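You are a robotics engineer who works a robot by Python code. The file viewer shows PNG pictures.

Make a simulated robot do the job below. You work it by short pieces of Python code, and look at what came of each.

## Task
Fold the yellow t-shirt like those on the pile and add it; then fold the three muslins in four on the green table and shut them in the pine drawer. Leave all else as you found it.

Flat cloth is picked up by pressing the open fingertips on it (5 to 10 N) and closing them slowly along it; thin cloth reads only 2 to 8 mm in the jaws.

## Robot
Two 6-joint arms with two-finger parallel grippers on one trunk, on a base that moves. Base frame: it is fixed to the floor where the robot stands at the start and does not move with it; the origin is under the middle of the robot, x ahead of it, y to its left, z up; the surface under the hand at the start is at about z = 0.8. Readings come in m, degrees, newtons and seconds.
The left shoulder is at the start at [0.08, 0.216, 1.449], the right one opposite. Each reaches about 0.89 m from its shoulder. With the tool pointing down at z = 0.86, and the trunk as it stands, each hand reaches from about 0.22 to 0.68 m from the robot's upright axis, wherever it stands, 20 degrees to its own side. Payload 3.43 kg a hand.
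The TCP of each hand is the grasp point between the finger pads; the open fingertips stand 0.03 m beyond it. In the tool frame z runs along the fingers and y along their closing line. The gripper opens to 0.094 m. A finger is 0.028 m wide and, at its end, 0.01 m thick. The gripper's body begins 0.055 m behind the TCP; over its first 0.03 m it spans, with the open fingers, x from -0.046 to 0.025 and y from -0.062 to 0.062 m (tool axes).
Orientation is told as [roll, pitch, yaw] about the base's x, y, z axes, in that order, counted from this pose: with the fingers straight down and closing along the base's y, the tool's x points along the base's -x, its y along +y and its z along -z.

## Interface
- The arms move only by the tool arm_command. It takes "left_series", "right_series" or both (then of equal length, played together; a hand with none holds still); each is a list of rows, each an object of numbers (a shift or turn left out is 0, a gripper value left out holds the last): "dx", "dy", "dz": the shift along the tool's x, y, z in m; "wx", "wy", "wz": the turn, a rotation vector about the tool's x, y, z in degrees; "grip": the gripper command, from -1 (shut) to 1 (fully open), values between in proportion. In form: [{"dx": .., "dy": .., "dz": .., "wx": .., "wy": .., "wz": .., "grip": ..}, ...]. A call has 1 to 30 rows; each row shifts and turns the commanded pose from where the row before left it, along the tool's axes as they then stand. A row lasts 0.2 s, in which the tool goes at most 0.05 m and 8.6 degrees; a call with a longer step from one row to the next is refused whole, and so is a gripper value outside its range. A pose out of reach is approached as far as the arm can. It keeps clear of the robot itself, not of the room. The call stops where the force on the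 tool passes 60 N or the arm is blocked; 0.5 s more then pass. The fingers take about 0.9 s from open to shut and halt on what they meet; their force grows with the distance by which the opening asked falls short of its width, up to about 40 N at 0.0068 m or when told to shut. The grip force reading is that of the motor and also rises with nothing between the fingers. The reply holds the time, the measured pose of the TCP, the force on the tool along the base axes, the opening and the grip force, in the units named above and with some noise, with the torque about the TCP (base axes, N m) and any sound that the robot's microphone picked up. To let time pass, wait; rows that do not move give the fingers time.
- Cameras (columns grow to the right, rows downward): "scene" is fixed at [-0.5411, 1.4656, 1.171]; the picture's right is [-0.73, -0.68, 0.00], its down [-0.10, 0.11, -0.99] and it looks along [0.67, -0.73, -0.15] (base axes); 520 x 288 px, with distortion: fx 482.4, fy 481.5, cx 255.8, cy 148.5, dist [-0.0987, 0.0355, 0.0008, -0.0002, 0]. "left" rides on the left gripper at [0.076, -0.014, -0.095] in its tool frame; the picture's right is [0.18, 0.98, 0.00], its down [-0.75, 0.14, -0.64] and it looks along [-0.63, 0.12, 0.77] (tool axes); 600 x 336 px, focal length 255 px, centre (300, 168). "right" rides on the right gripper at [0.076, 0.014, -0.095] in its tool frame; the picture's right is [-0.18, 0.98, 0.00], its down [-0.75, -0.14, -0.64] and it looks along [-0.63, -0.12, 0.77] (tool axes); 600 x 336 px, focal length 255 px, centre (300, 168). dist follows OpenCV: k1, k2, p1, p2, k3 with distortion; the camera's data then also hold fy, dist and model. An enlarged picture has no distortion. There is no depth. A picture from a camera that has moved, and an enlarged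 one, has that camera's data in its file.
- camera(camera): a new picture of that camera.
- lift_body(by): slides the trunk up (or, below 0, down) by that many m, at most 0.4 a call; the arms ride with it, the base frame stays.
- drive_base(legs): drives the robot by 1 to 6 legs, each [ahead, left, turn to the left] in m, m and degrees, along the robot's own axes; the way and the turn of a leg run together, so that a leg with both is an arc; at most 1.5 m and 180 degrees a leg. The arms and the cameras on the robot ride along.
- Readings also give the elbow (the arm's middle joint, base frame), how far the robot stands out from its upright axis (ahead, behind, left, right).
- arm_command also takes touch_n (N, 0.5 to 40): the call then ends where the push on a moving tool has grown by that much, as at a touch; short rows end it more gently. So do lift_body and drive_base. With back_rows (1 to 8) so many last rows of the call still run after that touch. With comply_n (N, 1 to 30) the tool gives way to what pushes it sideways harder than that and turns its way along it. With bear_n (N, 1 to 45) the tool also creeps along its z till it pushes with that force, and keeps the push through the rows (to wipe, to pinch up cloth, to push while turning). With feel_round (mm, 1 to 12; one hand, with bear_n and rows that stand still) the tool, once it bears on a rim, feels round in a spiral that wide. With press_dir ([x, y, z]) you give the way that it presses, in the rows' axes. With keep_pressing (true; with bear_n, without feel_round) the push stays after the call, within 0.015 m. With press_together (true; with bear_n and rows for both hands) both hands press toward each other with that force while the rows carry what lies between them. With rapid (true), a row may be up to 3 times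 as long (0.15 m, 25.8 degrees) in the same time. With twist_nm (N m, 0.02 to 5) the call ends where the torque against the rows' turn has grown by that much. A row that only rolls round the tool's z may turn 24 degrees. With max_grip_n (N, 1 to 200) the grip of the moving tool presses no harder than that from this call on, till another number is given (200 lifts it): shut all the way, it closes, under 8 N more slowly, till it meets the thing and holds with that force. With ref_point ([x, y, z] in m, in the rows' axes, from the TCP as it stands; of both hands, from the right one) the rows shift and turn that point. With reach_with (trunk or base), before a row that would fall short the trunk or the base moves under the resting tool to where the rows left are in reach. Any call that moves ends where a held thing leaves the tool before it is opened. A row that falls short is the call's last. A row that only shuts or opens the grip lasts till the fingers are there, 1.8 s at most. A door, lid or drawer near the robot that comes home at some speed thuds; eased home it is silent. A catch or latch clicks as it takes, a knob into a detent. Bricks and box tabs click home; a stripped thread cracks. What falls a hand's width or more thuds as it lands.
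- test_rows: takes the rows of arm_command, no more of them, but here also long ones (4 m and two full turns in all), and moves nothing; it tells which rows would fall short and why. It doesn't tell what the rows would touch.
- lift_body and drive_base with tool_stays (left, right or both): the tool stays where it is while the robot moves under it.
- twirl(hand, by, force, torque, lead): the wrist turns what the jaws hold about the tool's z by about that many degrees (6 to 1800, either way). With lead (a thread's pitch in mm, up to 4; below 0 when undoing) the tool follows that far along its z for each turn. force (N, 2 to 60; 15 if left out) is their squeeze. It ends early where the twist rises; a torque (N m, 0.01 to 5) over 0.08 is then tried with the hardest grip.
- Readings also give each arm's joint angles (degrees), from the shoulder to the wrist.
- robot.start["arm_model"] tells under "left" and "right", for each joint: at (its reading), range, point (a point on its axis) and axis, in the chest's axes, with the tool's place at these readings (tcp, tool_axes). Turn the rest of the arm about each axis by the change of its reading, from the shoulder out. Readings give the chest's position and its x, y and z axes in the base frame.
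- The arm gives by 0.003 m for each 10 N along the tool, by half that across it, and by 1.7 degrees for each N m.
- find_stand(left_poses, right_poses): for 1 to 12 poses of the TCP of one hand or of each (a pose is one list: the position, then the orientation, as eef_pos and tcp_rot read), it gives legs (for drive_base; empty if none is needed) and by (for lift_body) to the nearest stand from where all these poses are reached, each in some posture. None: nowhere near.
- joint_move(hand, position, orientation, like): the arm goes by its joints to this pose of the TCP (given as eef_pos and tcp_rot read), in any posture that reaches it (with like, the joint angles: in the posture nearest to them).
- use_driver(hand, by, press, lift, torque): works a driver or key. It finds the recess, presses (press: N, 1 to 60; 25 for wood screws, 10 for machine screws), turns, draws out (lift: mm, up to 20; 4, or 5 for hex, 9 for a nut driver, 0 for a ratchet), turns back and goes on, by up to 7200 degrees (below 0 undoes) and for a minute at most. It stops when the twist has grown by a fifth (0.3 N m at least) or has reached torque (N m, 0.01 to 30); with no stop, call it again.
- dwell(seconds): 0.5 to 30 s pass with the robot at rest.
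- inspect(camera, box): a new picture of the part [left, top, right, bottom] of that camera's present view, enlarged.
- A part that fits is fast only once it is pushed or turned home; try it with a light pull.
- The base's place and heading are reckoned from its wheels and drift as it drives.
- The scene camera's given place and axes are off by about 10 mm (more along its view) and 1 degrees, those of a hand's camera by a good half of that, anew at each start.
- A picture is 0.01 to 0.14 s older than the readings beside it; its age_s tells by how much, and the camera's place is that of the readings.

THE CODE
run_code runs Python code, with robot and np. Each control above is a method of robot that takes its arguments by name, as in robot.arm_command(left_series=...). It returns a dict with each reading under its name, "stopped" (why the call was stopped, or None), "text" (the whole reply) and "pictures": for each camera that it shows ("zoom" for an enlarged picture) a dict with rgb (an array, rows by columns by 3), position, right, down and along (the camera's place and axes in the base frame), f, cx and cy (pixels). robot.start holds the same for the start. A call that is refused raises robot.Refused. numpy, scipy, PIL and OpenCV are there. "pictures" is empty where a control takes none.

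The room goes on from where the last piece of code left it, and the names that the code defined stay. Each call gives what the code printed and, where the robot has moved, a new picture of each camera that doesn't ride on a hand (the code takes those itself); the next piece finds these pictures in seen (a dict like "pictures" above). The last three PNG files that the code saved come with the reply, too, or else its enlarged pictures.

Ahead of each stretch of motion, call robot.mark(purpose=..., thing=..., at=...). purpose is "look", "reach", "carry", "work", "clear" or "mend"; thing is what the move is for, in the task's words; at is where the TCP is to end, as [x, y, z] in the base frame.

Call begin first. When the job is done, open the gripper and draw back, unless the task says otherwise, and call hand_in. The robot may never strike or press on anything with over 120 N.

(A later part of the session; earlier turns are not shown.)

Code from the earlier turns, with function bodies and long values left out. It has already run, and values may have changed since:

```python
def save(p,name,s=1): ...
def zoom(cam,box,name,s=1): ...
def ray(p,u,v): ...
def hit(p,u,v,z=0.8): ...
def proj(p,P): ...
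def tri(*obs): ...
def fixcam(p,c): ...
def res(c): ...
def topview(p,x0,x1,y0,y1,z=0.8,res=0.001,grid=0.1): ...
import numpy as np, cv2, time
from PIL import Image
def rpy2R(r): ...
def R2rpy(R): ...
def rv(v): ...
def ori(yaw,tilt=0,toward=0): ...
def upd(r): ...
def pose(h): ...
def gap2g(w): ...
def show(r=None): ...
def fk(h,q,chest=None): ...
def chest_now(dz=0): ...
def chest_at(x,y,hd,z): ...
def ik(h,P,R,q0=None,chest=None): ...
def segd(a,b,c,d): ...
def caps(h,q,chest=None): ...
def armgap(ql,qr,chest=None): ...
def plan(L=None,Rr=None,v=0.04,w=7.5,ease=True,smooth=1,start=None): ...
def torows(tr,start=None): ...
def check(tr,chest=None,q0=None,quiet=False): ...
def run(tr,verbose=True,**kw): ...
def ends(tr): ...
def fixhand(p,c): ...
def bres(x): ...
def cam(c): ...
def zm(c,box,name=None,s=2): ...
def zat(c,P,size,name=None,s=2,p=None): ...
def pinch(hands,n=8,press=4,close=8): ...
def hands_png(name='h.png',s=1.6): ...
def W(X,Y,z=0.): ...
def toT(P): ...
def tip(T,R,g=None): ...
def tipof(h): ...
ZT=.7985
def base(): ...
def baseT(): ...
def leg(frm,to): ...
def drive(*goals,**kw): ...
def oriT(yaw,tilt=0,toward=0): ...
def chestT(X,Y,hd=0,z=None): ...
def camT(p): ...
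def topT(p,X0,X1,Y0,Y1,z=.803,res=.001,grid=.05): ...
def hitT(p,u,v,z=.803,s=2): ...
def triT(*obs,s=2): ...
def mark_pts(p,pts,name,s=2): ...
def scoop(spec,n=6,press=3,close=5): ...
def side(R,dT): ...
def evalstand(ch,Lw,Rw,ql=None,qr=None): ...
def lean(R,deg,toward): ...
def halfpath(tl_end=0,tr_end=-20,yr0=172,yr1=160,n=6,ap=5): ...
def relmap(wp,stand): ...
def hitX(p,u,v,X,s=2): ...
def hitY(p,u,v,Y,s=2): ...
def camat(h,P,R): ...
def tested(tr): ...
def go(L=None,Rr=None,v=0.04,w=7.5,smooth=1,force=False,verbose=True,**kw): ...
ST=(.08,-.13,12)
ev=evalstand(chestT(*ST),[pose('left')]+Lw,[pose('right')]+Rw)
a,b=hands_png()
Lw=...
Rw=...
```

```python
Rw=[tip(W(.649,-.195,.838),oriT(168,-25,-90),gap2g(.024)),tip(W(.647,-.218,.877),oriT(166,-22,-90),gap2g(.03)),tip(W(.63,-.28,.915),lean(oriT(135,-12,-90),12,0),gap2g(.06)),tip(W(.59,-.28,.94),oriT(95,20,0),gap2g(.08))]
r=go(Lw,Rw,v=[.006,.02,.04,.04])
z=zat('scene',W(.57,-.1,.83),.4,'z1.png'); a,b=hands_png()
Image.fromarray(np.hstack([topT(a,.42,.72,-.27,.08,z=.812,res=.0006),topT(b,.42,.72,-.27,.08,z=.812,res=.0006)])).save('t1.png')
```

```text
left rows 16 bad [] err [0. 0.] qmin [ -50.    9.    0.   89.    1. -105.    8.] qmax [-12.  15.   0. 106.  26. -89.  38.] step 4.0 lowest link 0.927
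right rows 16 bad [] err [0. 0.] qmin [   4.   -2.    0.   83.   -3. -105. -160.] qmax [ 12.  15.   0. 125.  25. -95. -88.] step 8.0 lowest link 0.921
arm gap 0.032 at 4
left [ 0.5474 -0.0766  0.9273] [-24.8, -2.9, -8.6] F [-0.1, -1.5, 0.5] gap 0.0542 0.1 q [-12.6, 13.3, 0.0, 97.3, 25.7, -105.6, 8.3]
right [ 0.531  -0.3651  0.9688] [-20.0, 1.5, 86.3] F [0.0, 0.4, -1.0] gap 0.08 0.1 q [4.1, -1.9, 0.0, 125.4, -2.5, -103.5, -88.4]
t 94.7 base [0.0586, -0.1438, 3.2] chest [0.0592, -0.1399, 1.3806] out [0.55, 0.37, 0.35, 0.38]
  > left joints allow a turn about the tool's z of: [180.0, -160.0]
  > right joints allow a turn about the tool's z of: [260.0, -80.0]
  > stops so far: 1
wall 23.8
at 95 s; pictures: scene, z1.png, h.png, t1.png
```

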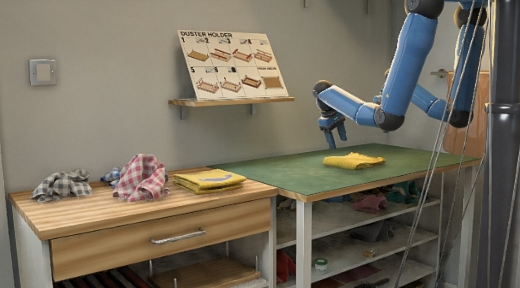

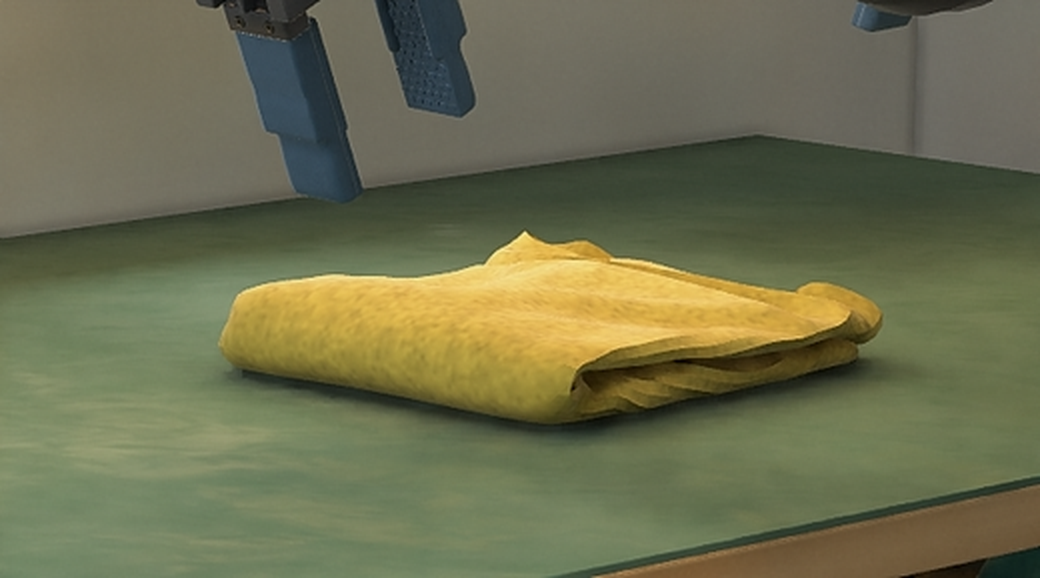

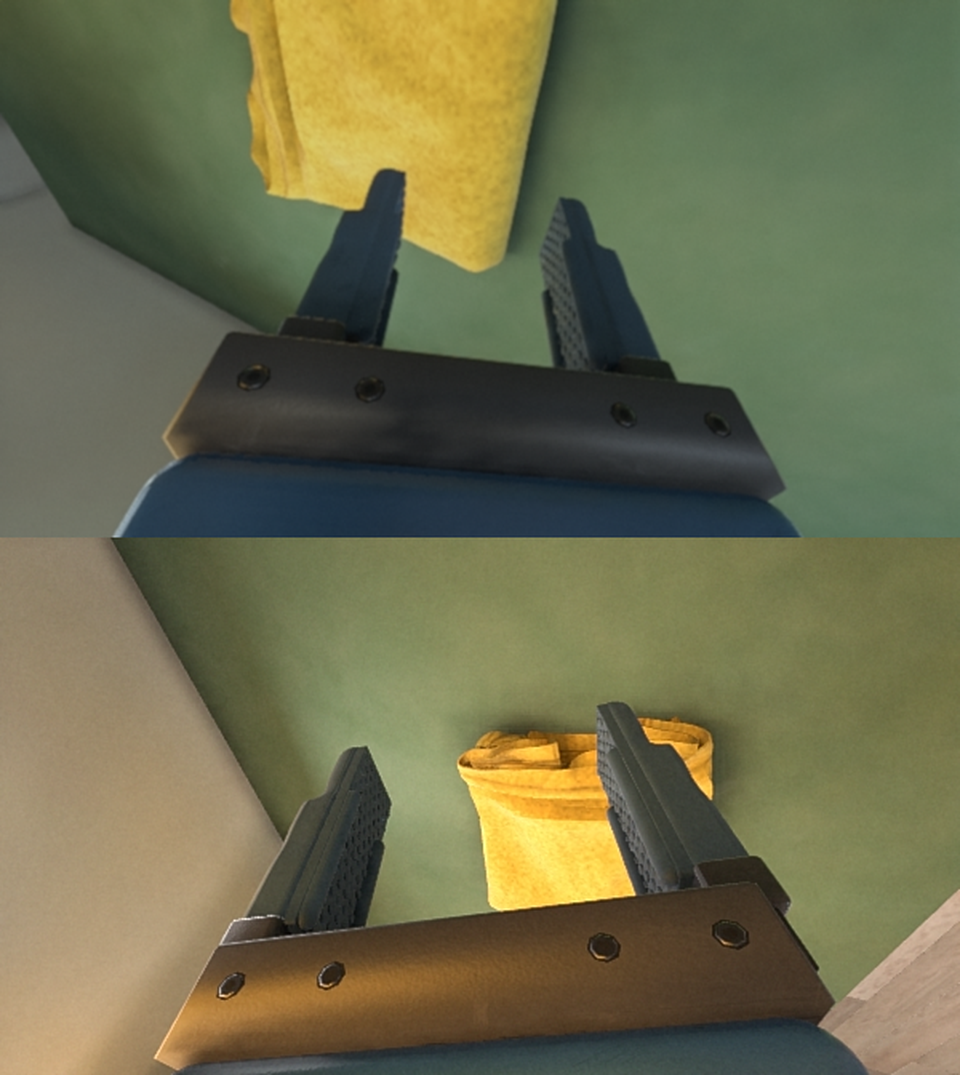

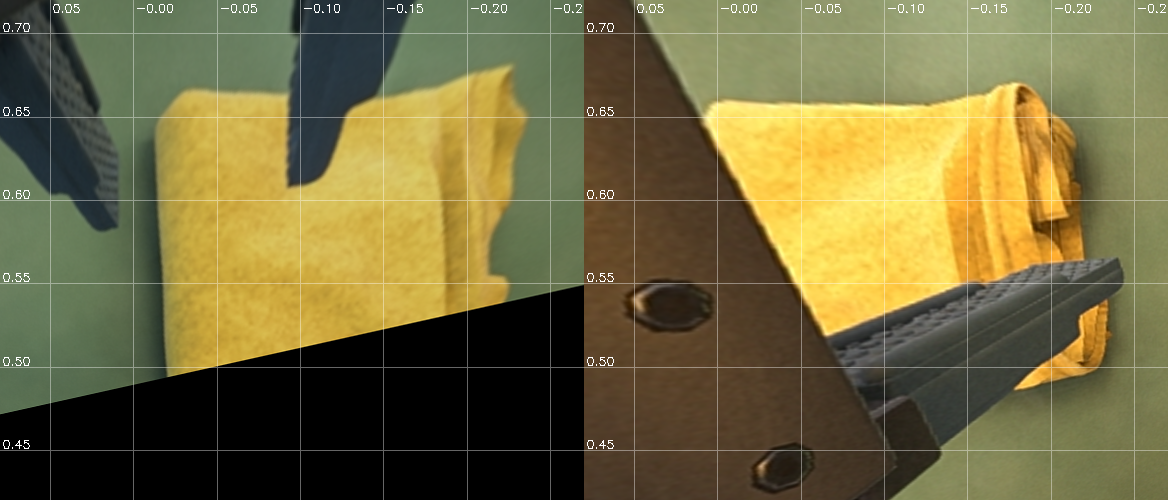

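```python
def wedge(B,heading,w,phi,yaw,zt=.801):
    """lower finger's inner tip edge at B (table X,Y), fingers pointing toward heading, leaned by phi, opening w"""
    R=oriT(yaw,phi,heading); d=np.array([np.cos(np.radians(heading)),np.sin(np.radians(heading))]); s,c=np.sin(np.radians(phi)),np.cos(np.radians(phi))
    xy=np.array(B)+d*w/2*c; zz=zt+.0075*s+w/2*s
    return tip(W(xy[0],xy[1],zz),R,gap2g(w))
robot.mark(purpose='reach',thing='yellow t-shirt, folded',at=W(.566,-.03,.84).tolist())
w0=wedge((.566,-.004),-92,.056,25,-2)
r=go([(w0[0]+[0,0,.02],w0[1],w0[2]),w0],None,v=[.03,.012])
zat('scene',W(.57,-.03,.83),.25,'z1.png')
Lw=[wedge((.566,-.018),-92,.04,25,-2),wedge((.566,-.031),-92,.026,29,-2),wedge((.566,-.041),-92,.014,33,-2)]
Lw[0]=Lw[0][:2]+(gap2g(.034),);Lw[1]=Lw[1][:2]+(gap2g(.02),);Lw[2]=Lw[2][:2]+(-1.,)
r=go(Lw,None,v=.005)
zat('scene',W(.57,-.03,.83),.25,'z2.png'); zm('left',[150,40,410,186],'z3.png');
```

```text
left rows 5 bad [] err [0. 0.] qmin [ -15.   14.    0.   78.   25. -102.    3.] qmax [-14.  16.   0.  91.  25. -93.   7.] step 6.0 lowest link 0.901
arm gap 0.196 at 1
left [ 0.5571 -0.102   0.8432] [-24.9, 0.3, -10.4] F [0.1, -1.4, 1.3] gap 0.0542 0.0 q [-15.5, 16.4, 0.0, 77.7, 24.9, -93.2, 3.5]
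right [ 0.5311 -0.365   0.9689] [-20.0, 1.5, 86.3] F [-0.3, 0.2, -0.7] gap 0.08 0.1 q [4.0, -1.9, 0.0, 125.3, -2.5, -103.5, -88.4]
t 96.1 base [0.0586, -0.1438, 3.2] chest [0.0591, -0.1398, 1.3807] out [0.57, 0.37, 0.35, 0.38]
  > left joints allow a turn about the tool's z of: [170.0, -160.0]
  > stops so far: 1
wall 11.2
left rows 5 bad [] err [0. 0.] qmin [-16.  16.   0.  73.  25. -93.  -0.] qmax [-14.  17.   0.  77.  33. -90.   4.] step 3.0 lowest link 0.884
arm gap 0.199 at 1
left [ 0.5549 -0.1153  0.8353] [-33.1, -0.4, -10.9] F [-0.1, 0.2, 3.8] gap 0.0074 9.4 q [-14.0, 16.5, 0.0, 73.6, 33.1, -89.8, -0.3]
right [ 0.5311 -0.3649  0.9689] [-20.0, 1.5, 86.3] F [0.2, -0.2, -0.7] gap 0.08 0.0 q [4.0, -1.9, 0.0, 125.3, -2.5, -103.5, -88.4]
t 97.7 base [0.0586, -0.1438, 3.2] chest [0.059, -0.1398, 1.3806] out [0.57, 0.37, 0.35, 0.38]
  > left joints allow a turn about the tool's z of: [170.0, -170.0]
  > stops so far: 1
wall 26.3
at 98 s; pictures: scene, z1.png, z2.png, z3.png
```

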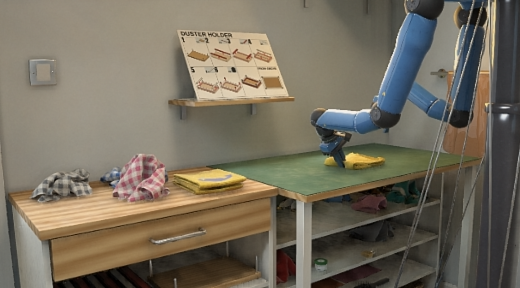

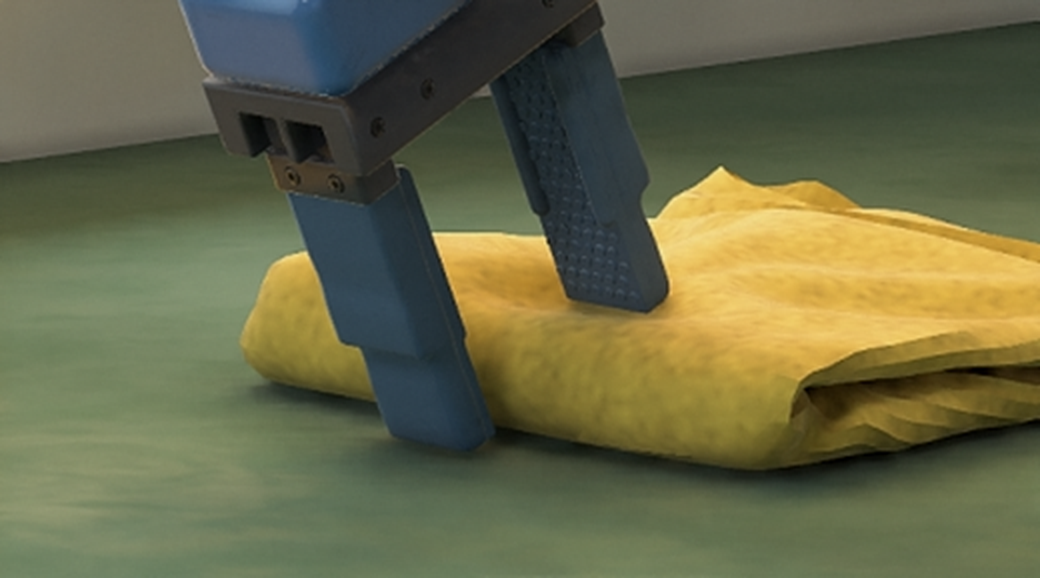

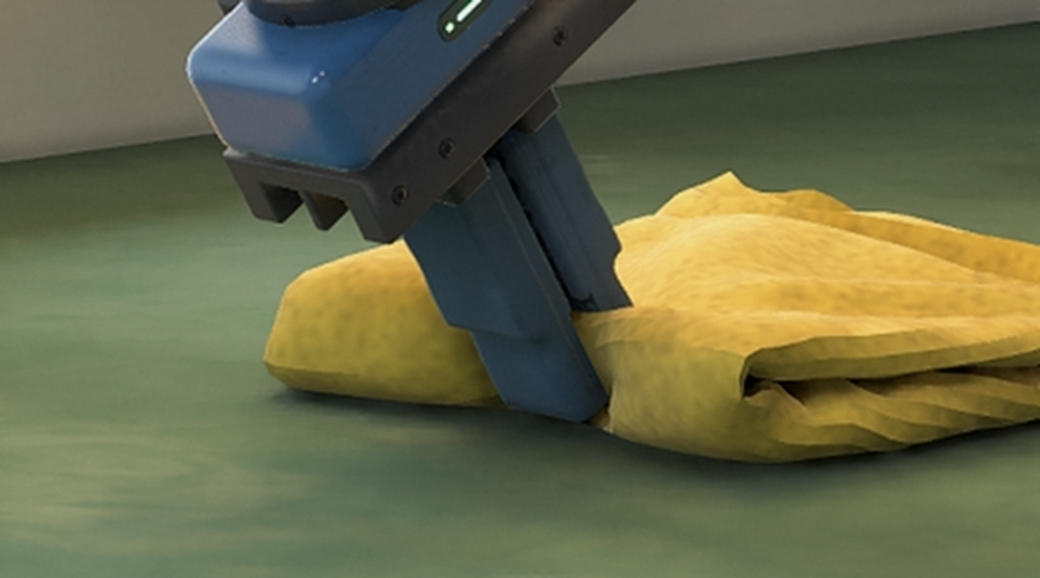

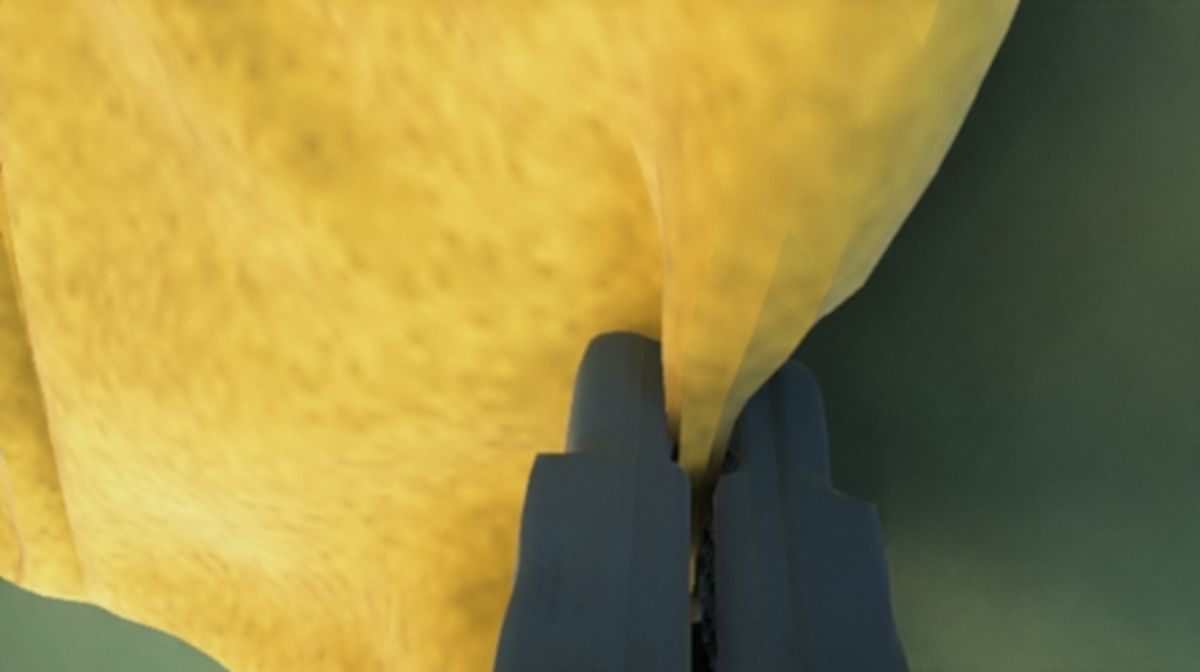

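```python
robot.mark(purpose='carry',thing='yellow t-shirt, to the pile',at=W(.50,.552,.885).tolist())
r=upd(robot.lift_body(by=.09)); show(r)
print(toT(tipof('left')))
r=go([tip(W(.566,-.09,.97),lean(oriT(-2,15,-92),8,0)),tip(W(.566,-.08,1.045),lean(oriT(-20,0,-92),20,0))],None,v=.03)
z=zat('scene',W(.57,-.08,.95),.5,'z1.png'); a,b=hands_png()
```

```text
left [ 0.5551 -0.1158  0.9241] [-33.0, -0.3, -10.9] F [-1.1, -1.8, 0.8] gap 0.007 8.7 q [-14.0, 16.6, 0.0, 73.2, 33.0, -89.7, -0.4]
right [ 0.5312 -0.3651  1.0579] [-20.0, 1.5, 86.3] F [-0.7, -1.0, -0.8] gap 0.08 0.1 q [4.1, -2.0, 0.0, 125.2, -2.5, -103.3, -88.4]
t 99.4 base [0.0586, -0.1438, 3.2] chest [0.0593, -0.1399, 1.4709] out [0.57, 0.37, 0.35, 0.38]
  > stops so far: 1
[ 0.5657 -0.0468  0.8989]
left rows 8 bad [] err [0. 0.] qmin [ -37.   14.    0.   82.   -9. -104.    2.] qmax [-18.  15.   0. 108.  27. -91.  14.] step 7.0 lowest link 1.003
arm gap 0.082 at 7
left [ 0.5374 -0.1629  1.0732] [6.8, -18.6, -29.6] F [-1.5, -0.5, -0.7] gap 0.007 8.3 q [-37.4, 14.1, 0.0, 108.0, -8.5, -103.9, 2.3]
right [ 0.5311 -0.3651  1.0585] [-20.0, 1.5, 86.3] F [-0.8, -0.8, -1.5] gap 0.08 0.0 q [4.1, -1.9, 0.0, 125.3, -2.5, -103.4, -88.4]
t 101.5 base [0.0586, -0.1438, 3.2] chest [0.0592, -0.1398, 1.4709] out [0.52, 0.37, 0.35, 0.38]
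  > left joints allow a turn about the tool's z of: [170.0, -170.0]
  > stops so far: 1
wall 29.4
at 103 s; pictures: scene, z1.png, h.png
```

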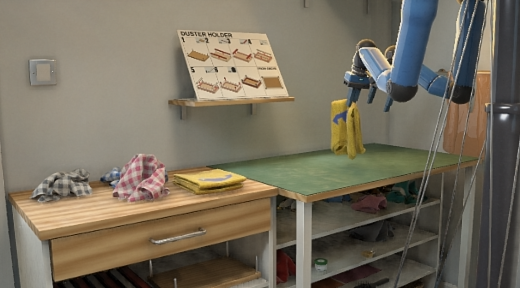

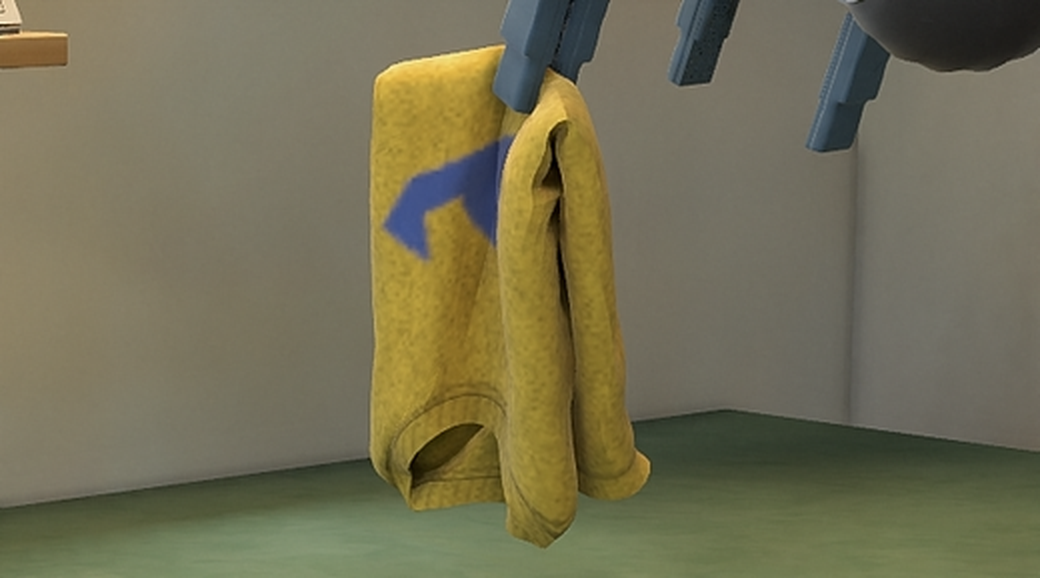

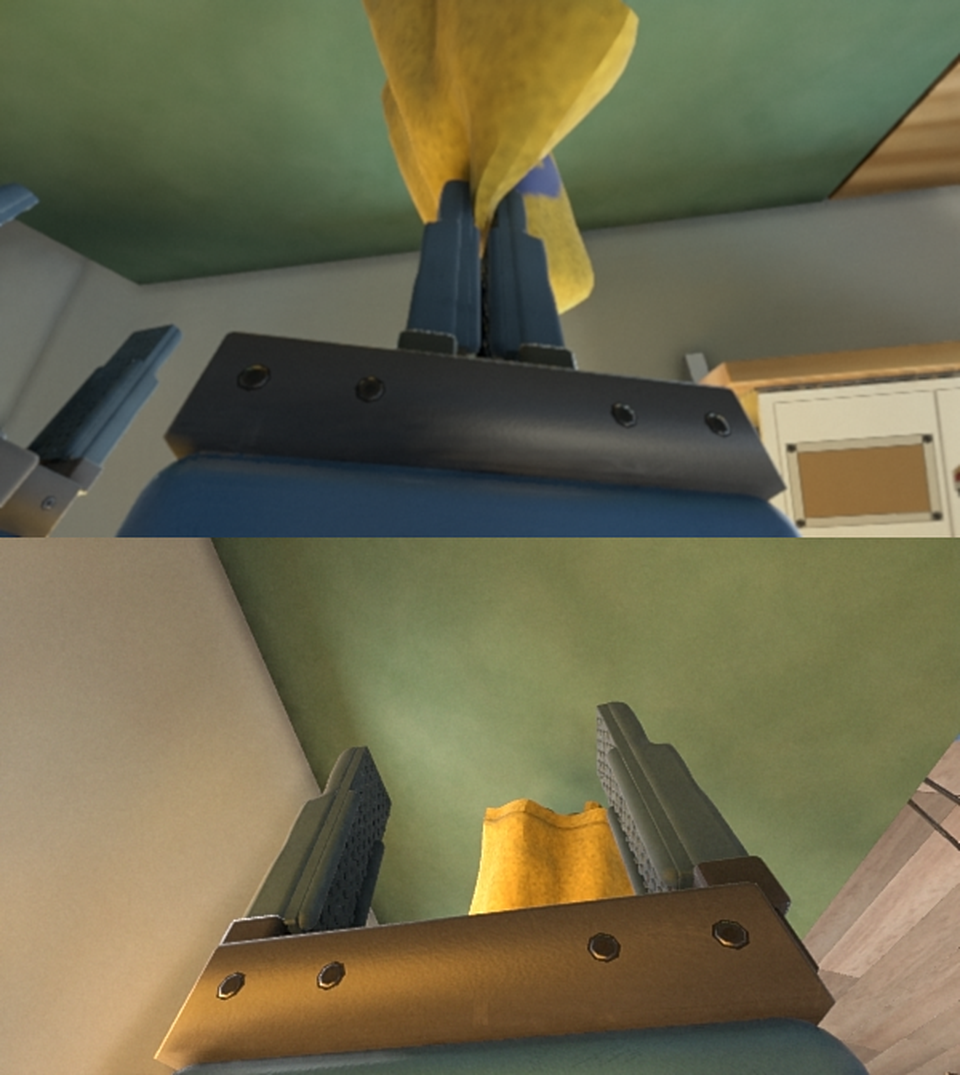

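```python
ST=(.02,.33,0)
hl=relmap(tip(W(.60,.552,1.08),oriT(-90,25,0)),ST); hr=relmap(tip(W(.52,.13,1.02),lean(oriT(80,20,0),15,90)),ST)
r=go([hl],[hr],w=6)
r=drive(ST)
print(toT(tipof('left')),toT(tipof('right')))
z=zat('scene',W(.6,.55,.95),.5); mark_pts(z,[tipof('left')],'z1.png'); a,b=hands_png()
Image.fromarray(np.hstack([topT(a,.4,.85,.3,.8,z=.836,res=.0008),topT(b,.4,.85,.3,.8,z=.836,res=.0008)])).save('t1.png')
```

```text
left rows 11 bad [] err [0. 0.] qmin [ -34.   12.    0.  110.   -8. -105.  -90.] qmax [   0.   14.    0.  115.    0. -102.   -7.] step 9.0 lowest link 1.069
right rows 11 bad [] err [0. 0.] qmin [   4.   -1.    0.  118.   -0. -103.  -87.] qmax [   8.    2.    0.  125.   17. -100.  -79.] step 2.0 lowest link 1.053
arm gap 0.107 at 0
left [0.6142 0.1093 1.1082] [25.2, 0.1, -86.8] F [-1.4, -0.4, -0.6] gap 0.0066 6.7 q [0.3, 14.5, 0.0, 113.1, 0.0, -102.4, -90.3]
right [ 0.5591 -0.3231  1.0473] [-17.3, -17.9, 83.1] F [-0.5, -1.1, 0.1] gap 0.08 0.1 q [7.3, 1.5, 0.0, 118.0, 16.4, -100.1, -78.8]
t 105.7 base [0.0586, -0.1438, 3.2] chest [0.0592, -0.1399, 1.4709] out [0.59, 0.37, 0.35, 0.38]
  > left joints allow a turn about the tool's z of: [80.0, -260.0]
  > right joints allow a turn about the tool's z of: [250.0, -90.0]
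  > stops so far: 1
wall 42.0
left [0.6654 0.4591 1.1083] [25.2, 0.1, -98.9] F [-1.5, -0.9, -0.6] gap 0.0066 6.4 q [0.3, 14.5, 0.0, 113.2, 0.1, -102.5, -90.6]
right [0.5239 0.047  1.0474] [-17.3, -18.0, 71.4] F [-0.8, -0.6, -1.0] gap 0.08 0.0 q [7.5, 1.5, 0.0, 118.0, 16.7, -100.1, -78.9]
t 109.6 base [0.0707, 0.3297, -8.7] chest [0.072, 0.3285, 1.4709] out [0.59, 0.37, 0.33, 0.33]
  > stops so far: 1
baseT [0.02   0.3366 0.    ]
[0.6011 0.5545 1.0812] [0.5211 0.1329 1.0202]
at 110 s; pictures: scene, z1.png, h.png, t1.png
```

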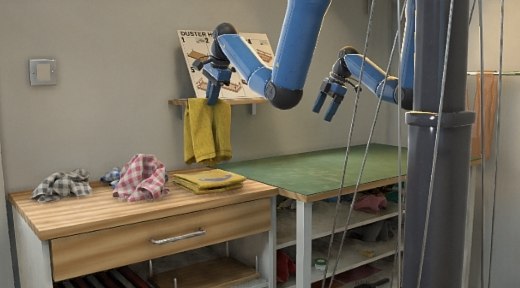

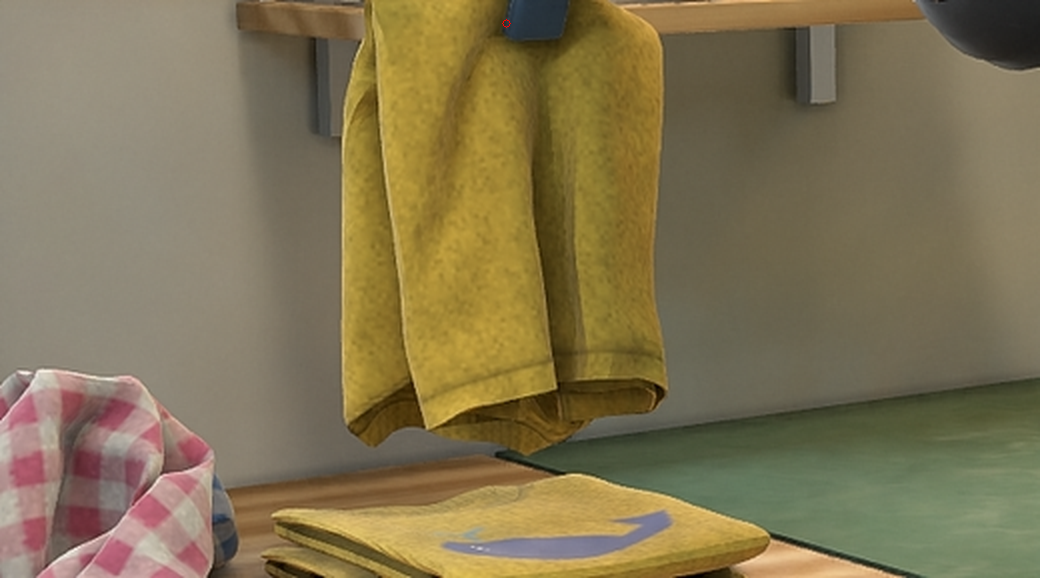

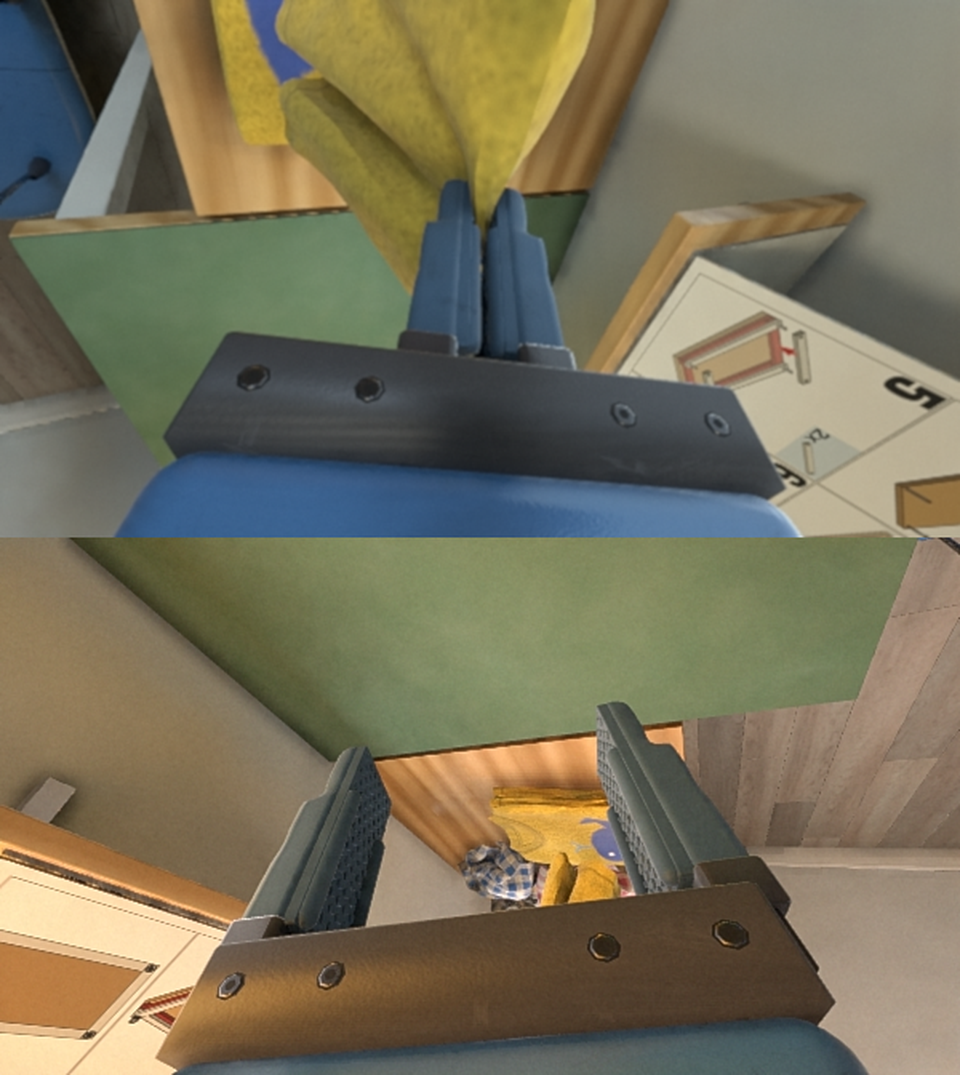

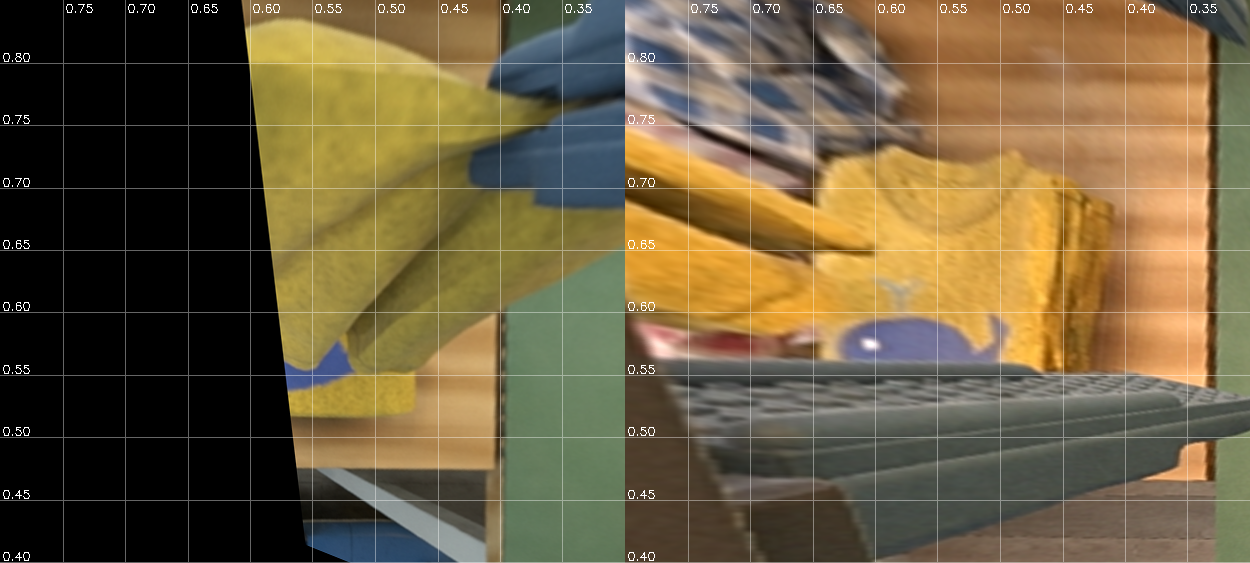

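```python
PS=cam('scene')
print('shelf corner',triT((a,692/1.6*3,226/1.6*3),(PS,577,308),s=3),'table corner',hitT(a,12,237,ZT,1.6),hitT(b,858,699-537.6,ZT,1.6))
r=go([tip(W(.665,.555,1.062),oriT(-90,52,0))],None,v=.015,w=4)
z=zat('scene',W(.64,.55,.94),.5,'z1.png'); a,b=hands_png(); zb=zat('right',W(.66,.55,.88),.4,'z2.png')
```

```text
shelf corner (array([0.7498, 0.5273, 1.0755]), array([0.0017, 0.0017])) table corner [0.3398 0.3744 0.7985] [0.3353 0.3699 0.7985]
left rows 8 bad [] err [0. 0.] qmin [  0.   6.   0. 108.   0. -97. -91.] qmax [  0.  13.   0. 113.   0. -61. -91.] step 6.0 lowest link 1.059
arm gap 0.321 at 7
left [0.7181 0.4511 1.081 ] [52.0, 0.1, -98.7] F [-1.6, -0.5, -0.4] gap 0.0066 6.0 q [0.5, 5.8, 0.0, 107.8, 0.5, -61.6, -90.7]
right [0.5241 0.0458 1.0472] [-17.3, -18.1, 71.4] F [-1.3, -0.1, -1.3] gap 0.08 0.0 q [7.5, 1.5, 0.0, 117.9, 16.7, -100.1, -78.9]
t 112.4 base [0.0707, 0.3295, -8.8] chest [0.072, 0.3274, 1.4709] out [0.65, 0.37, 0.33, 0.33]
  > left joints allow a turn about the tool's z of: [80.0, -260.0]
  > stops so far: 1
wall 21.9
at 113 s; pictures: scene, z1.png, h.png, z2.png
```

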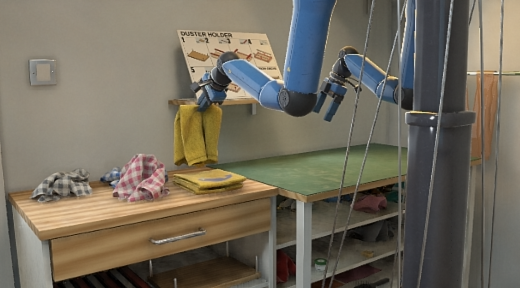

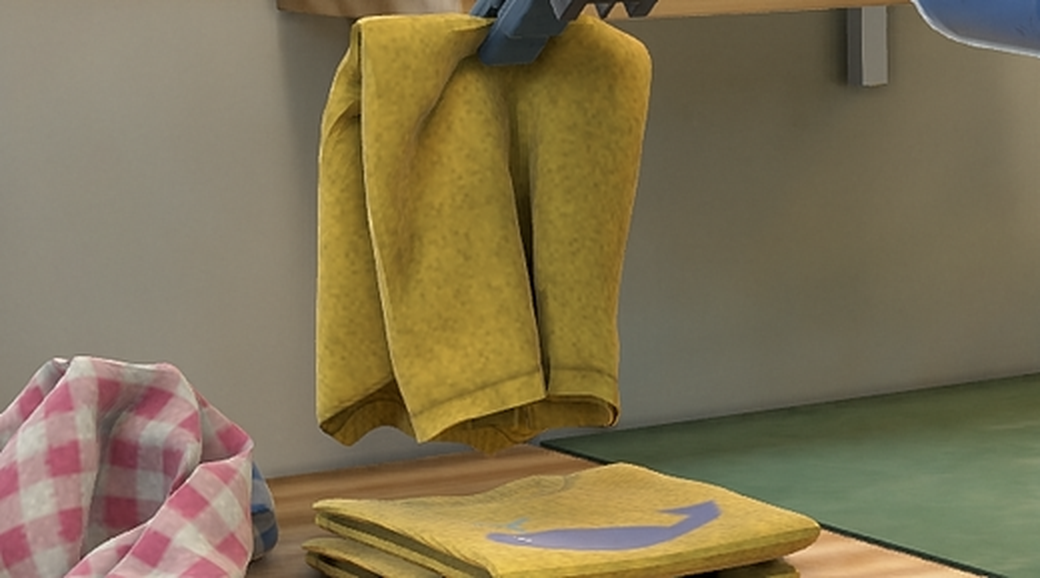

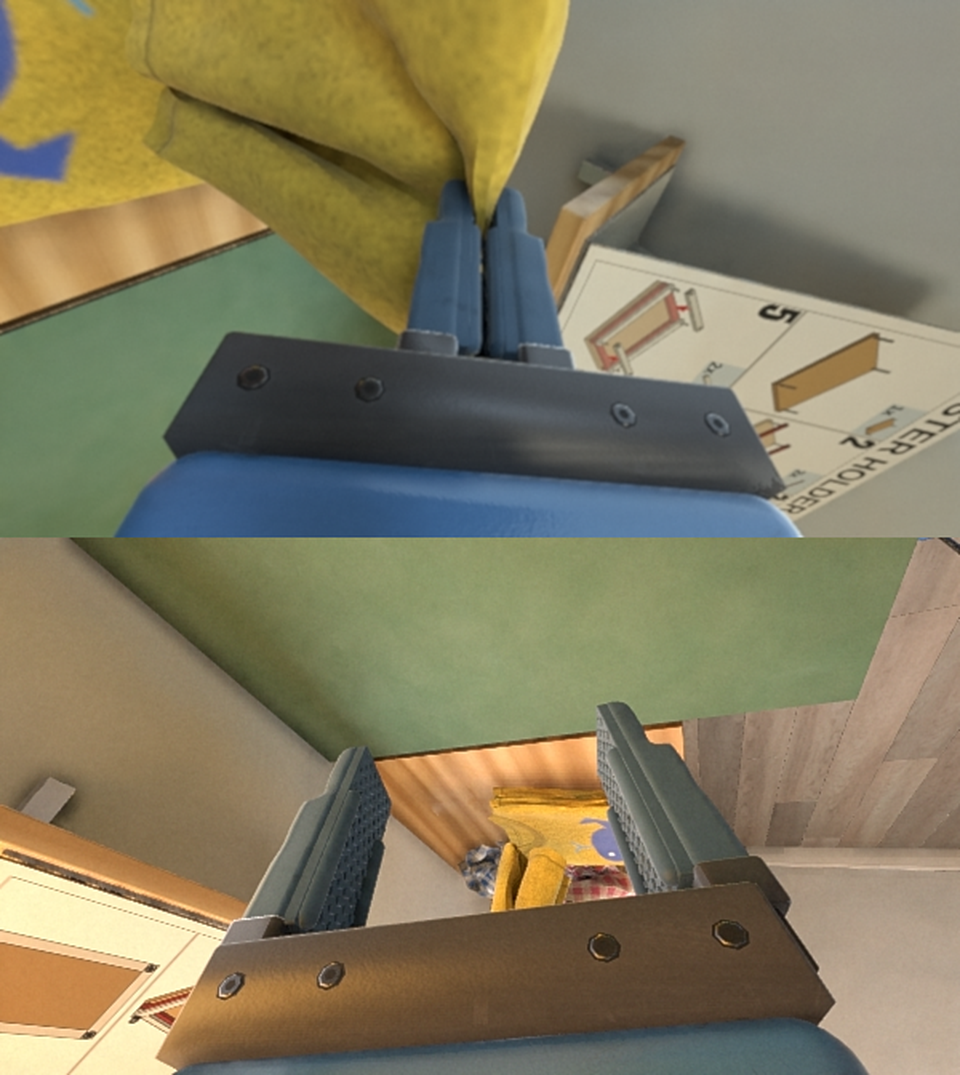

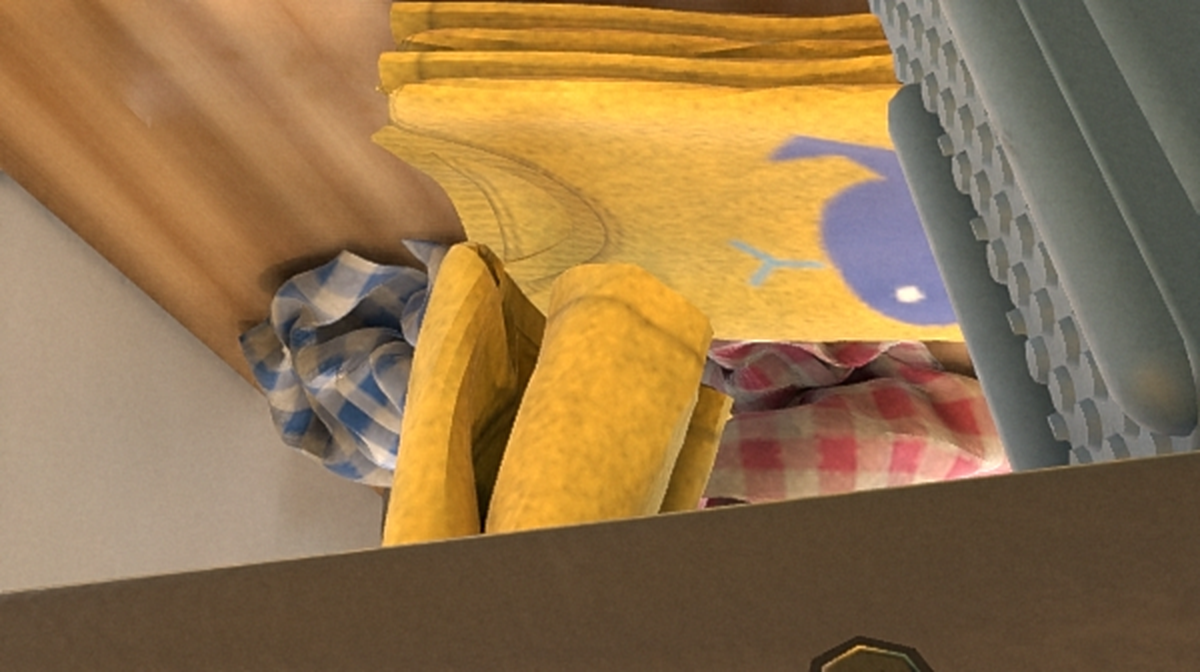

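```python
r=go([tip(W(.685,.555,1.066),oriT(-90,6,0))],None,v=.015,w=6)
z=zat('scene',W(.64,.55,.94),.5,'z1.png'); a,b=hands_png(); zb=zat('right',W(.66,.55,.88),.4,'z2.png')
```

```text
left rows 9 bad [] err [0. 0.] qmin [   0.    9.    0.   75.    0. -107.  -91.] qmax [  0.  38.   0. 106.   0. -70. -90.] step 7.0 lowest link 1.065
arm gap 0.321 at 0
left [0.7574 0.4454 1.0957] [6.2, 0.1, -98.8] F [-0.2, -0.2, -0.6] gap 0.0062 5.4 q [0.3, 37.9, 0.0, 75.4, 0.0, -107.1, -90.5]
right [0.5237 0.046  1.0473] [-17.3, -18.1, 71.4] F [-1.6, -0.1, -1.0] gap 0.08 0.0 q [7.5, 1.5, 0.0, 118.0, 16.7, -100.2, -78.9]
t 115.6 base [0.0707, 0.3296, -8.8] chest [0.0719, 0.3275, 1.4709] out [0.7, 0.37, 0.33, 0.33]
  > left joints allow a turn about the tool's z of: [80.0, -260.0]
  > stops so far: 1
wall 22.8
at 116 s; pictures: scene, z1.png, h.png, z2.png
```

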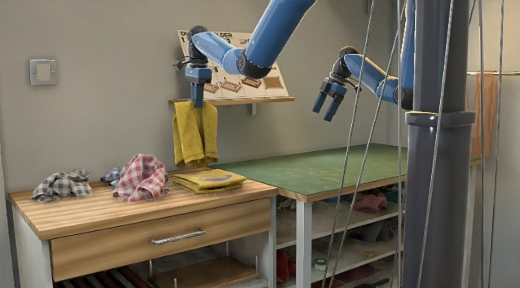

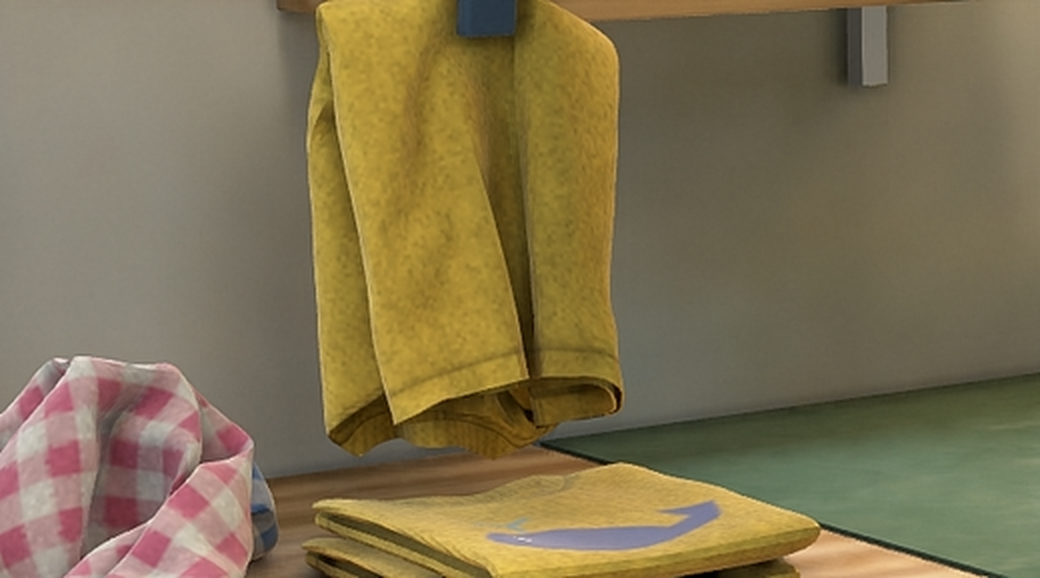

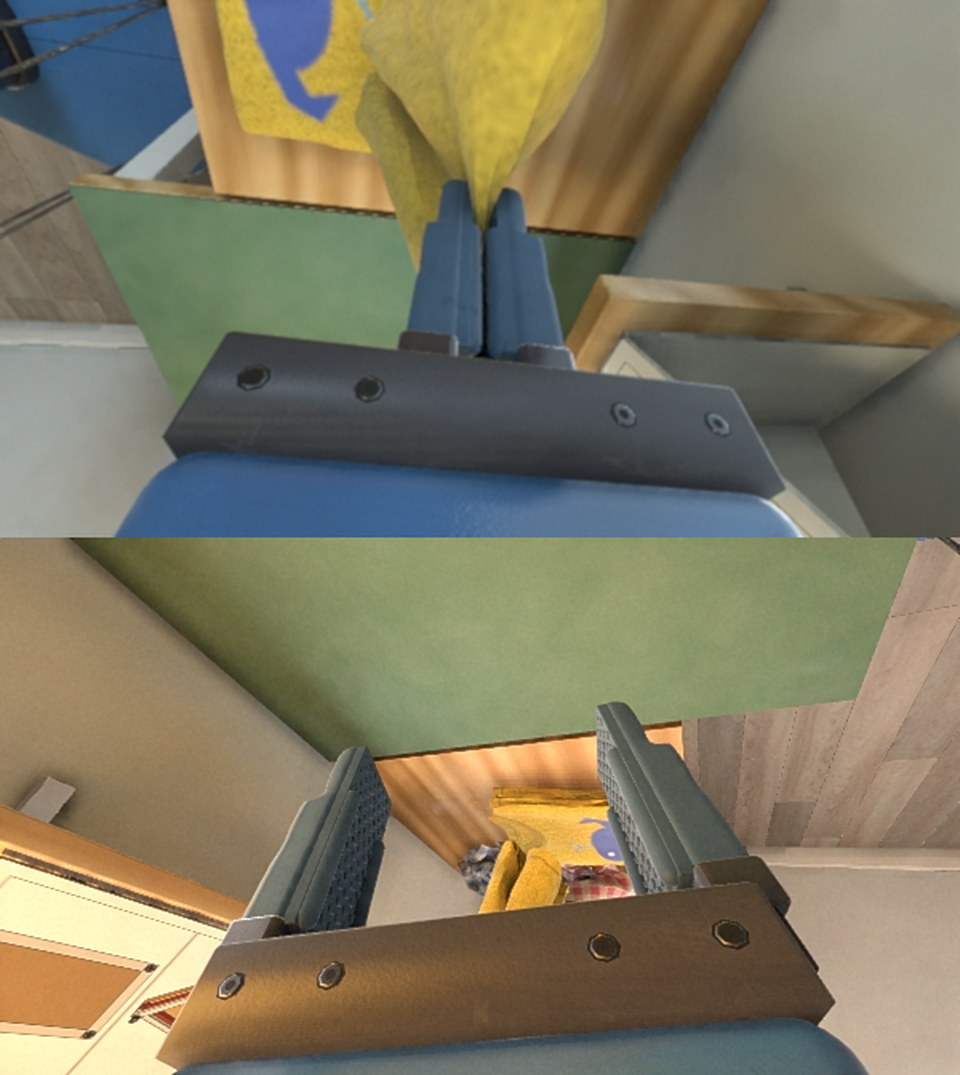

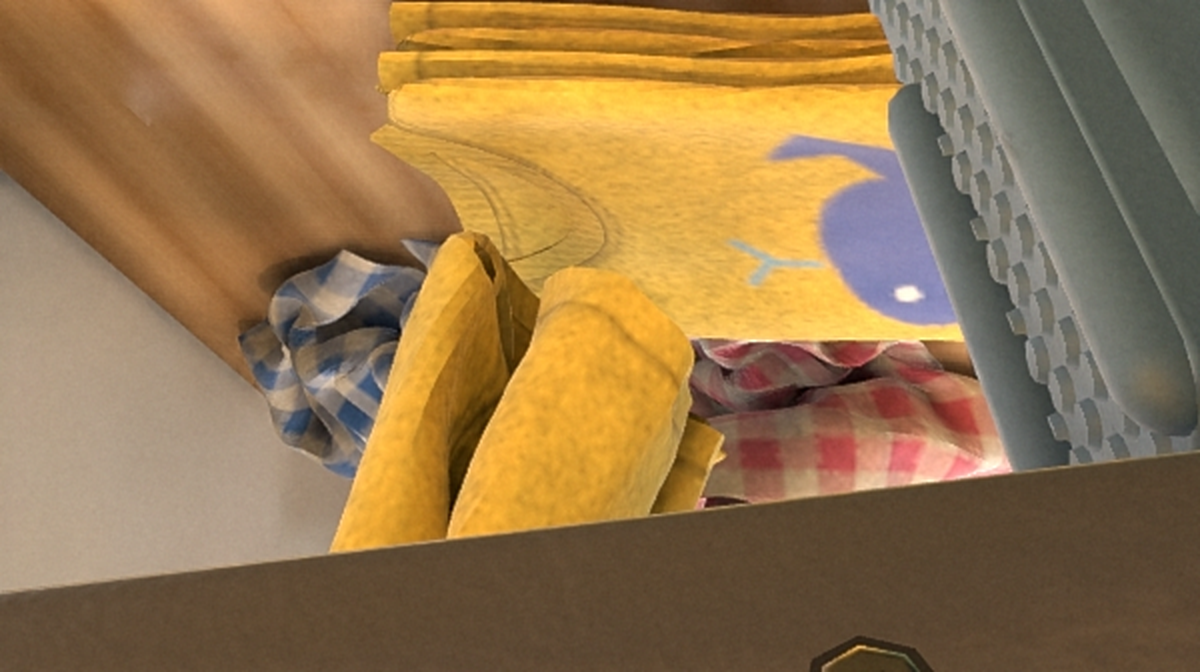

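```python
z2_=zat('scene',W(.65,.55,.88),.22,'z1.png'); za=zm('left',[180,0,380,112],'z2.png')
for n,o1,o2 in(('hem right corner',(z,618,410),(zb,560,272)),('collar right',(z,497,457),(zb,468,234)),('ridge',(z,527,378),(zb,722,440))): print(n,triT(o1,o2))
```

```text
hem right corner (array([0.6542, 0.4932, 0.8777]), array([0.0046, 0.0046]))
collar right (array([0.7079, 0.5314, 0.8481]), array([0.0019, 0.0019]))
ridge (array([0.6201, 0.5638, 0.9046]), array([0.0027, 0.0027]))
at 116 s; pictures: z1.png, z2.png
```

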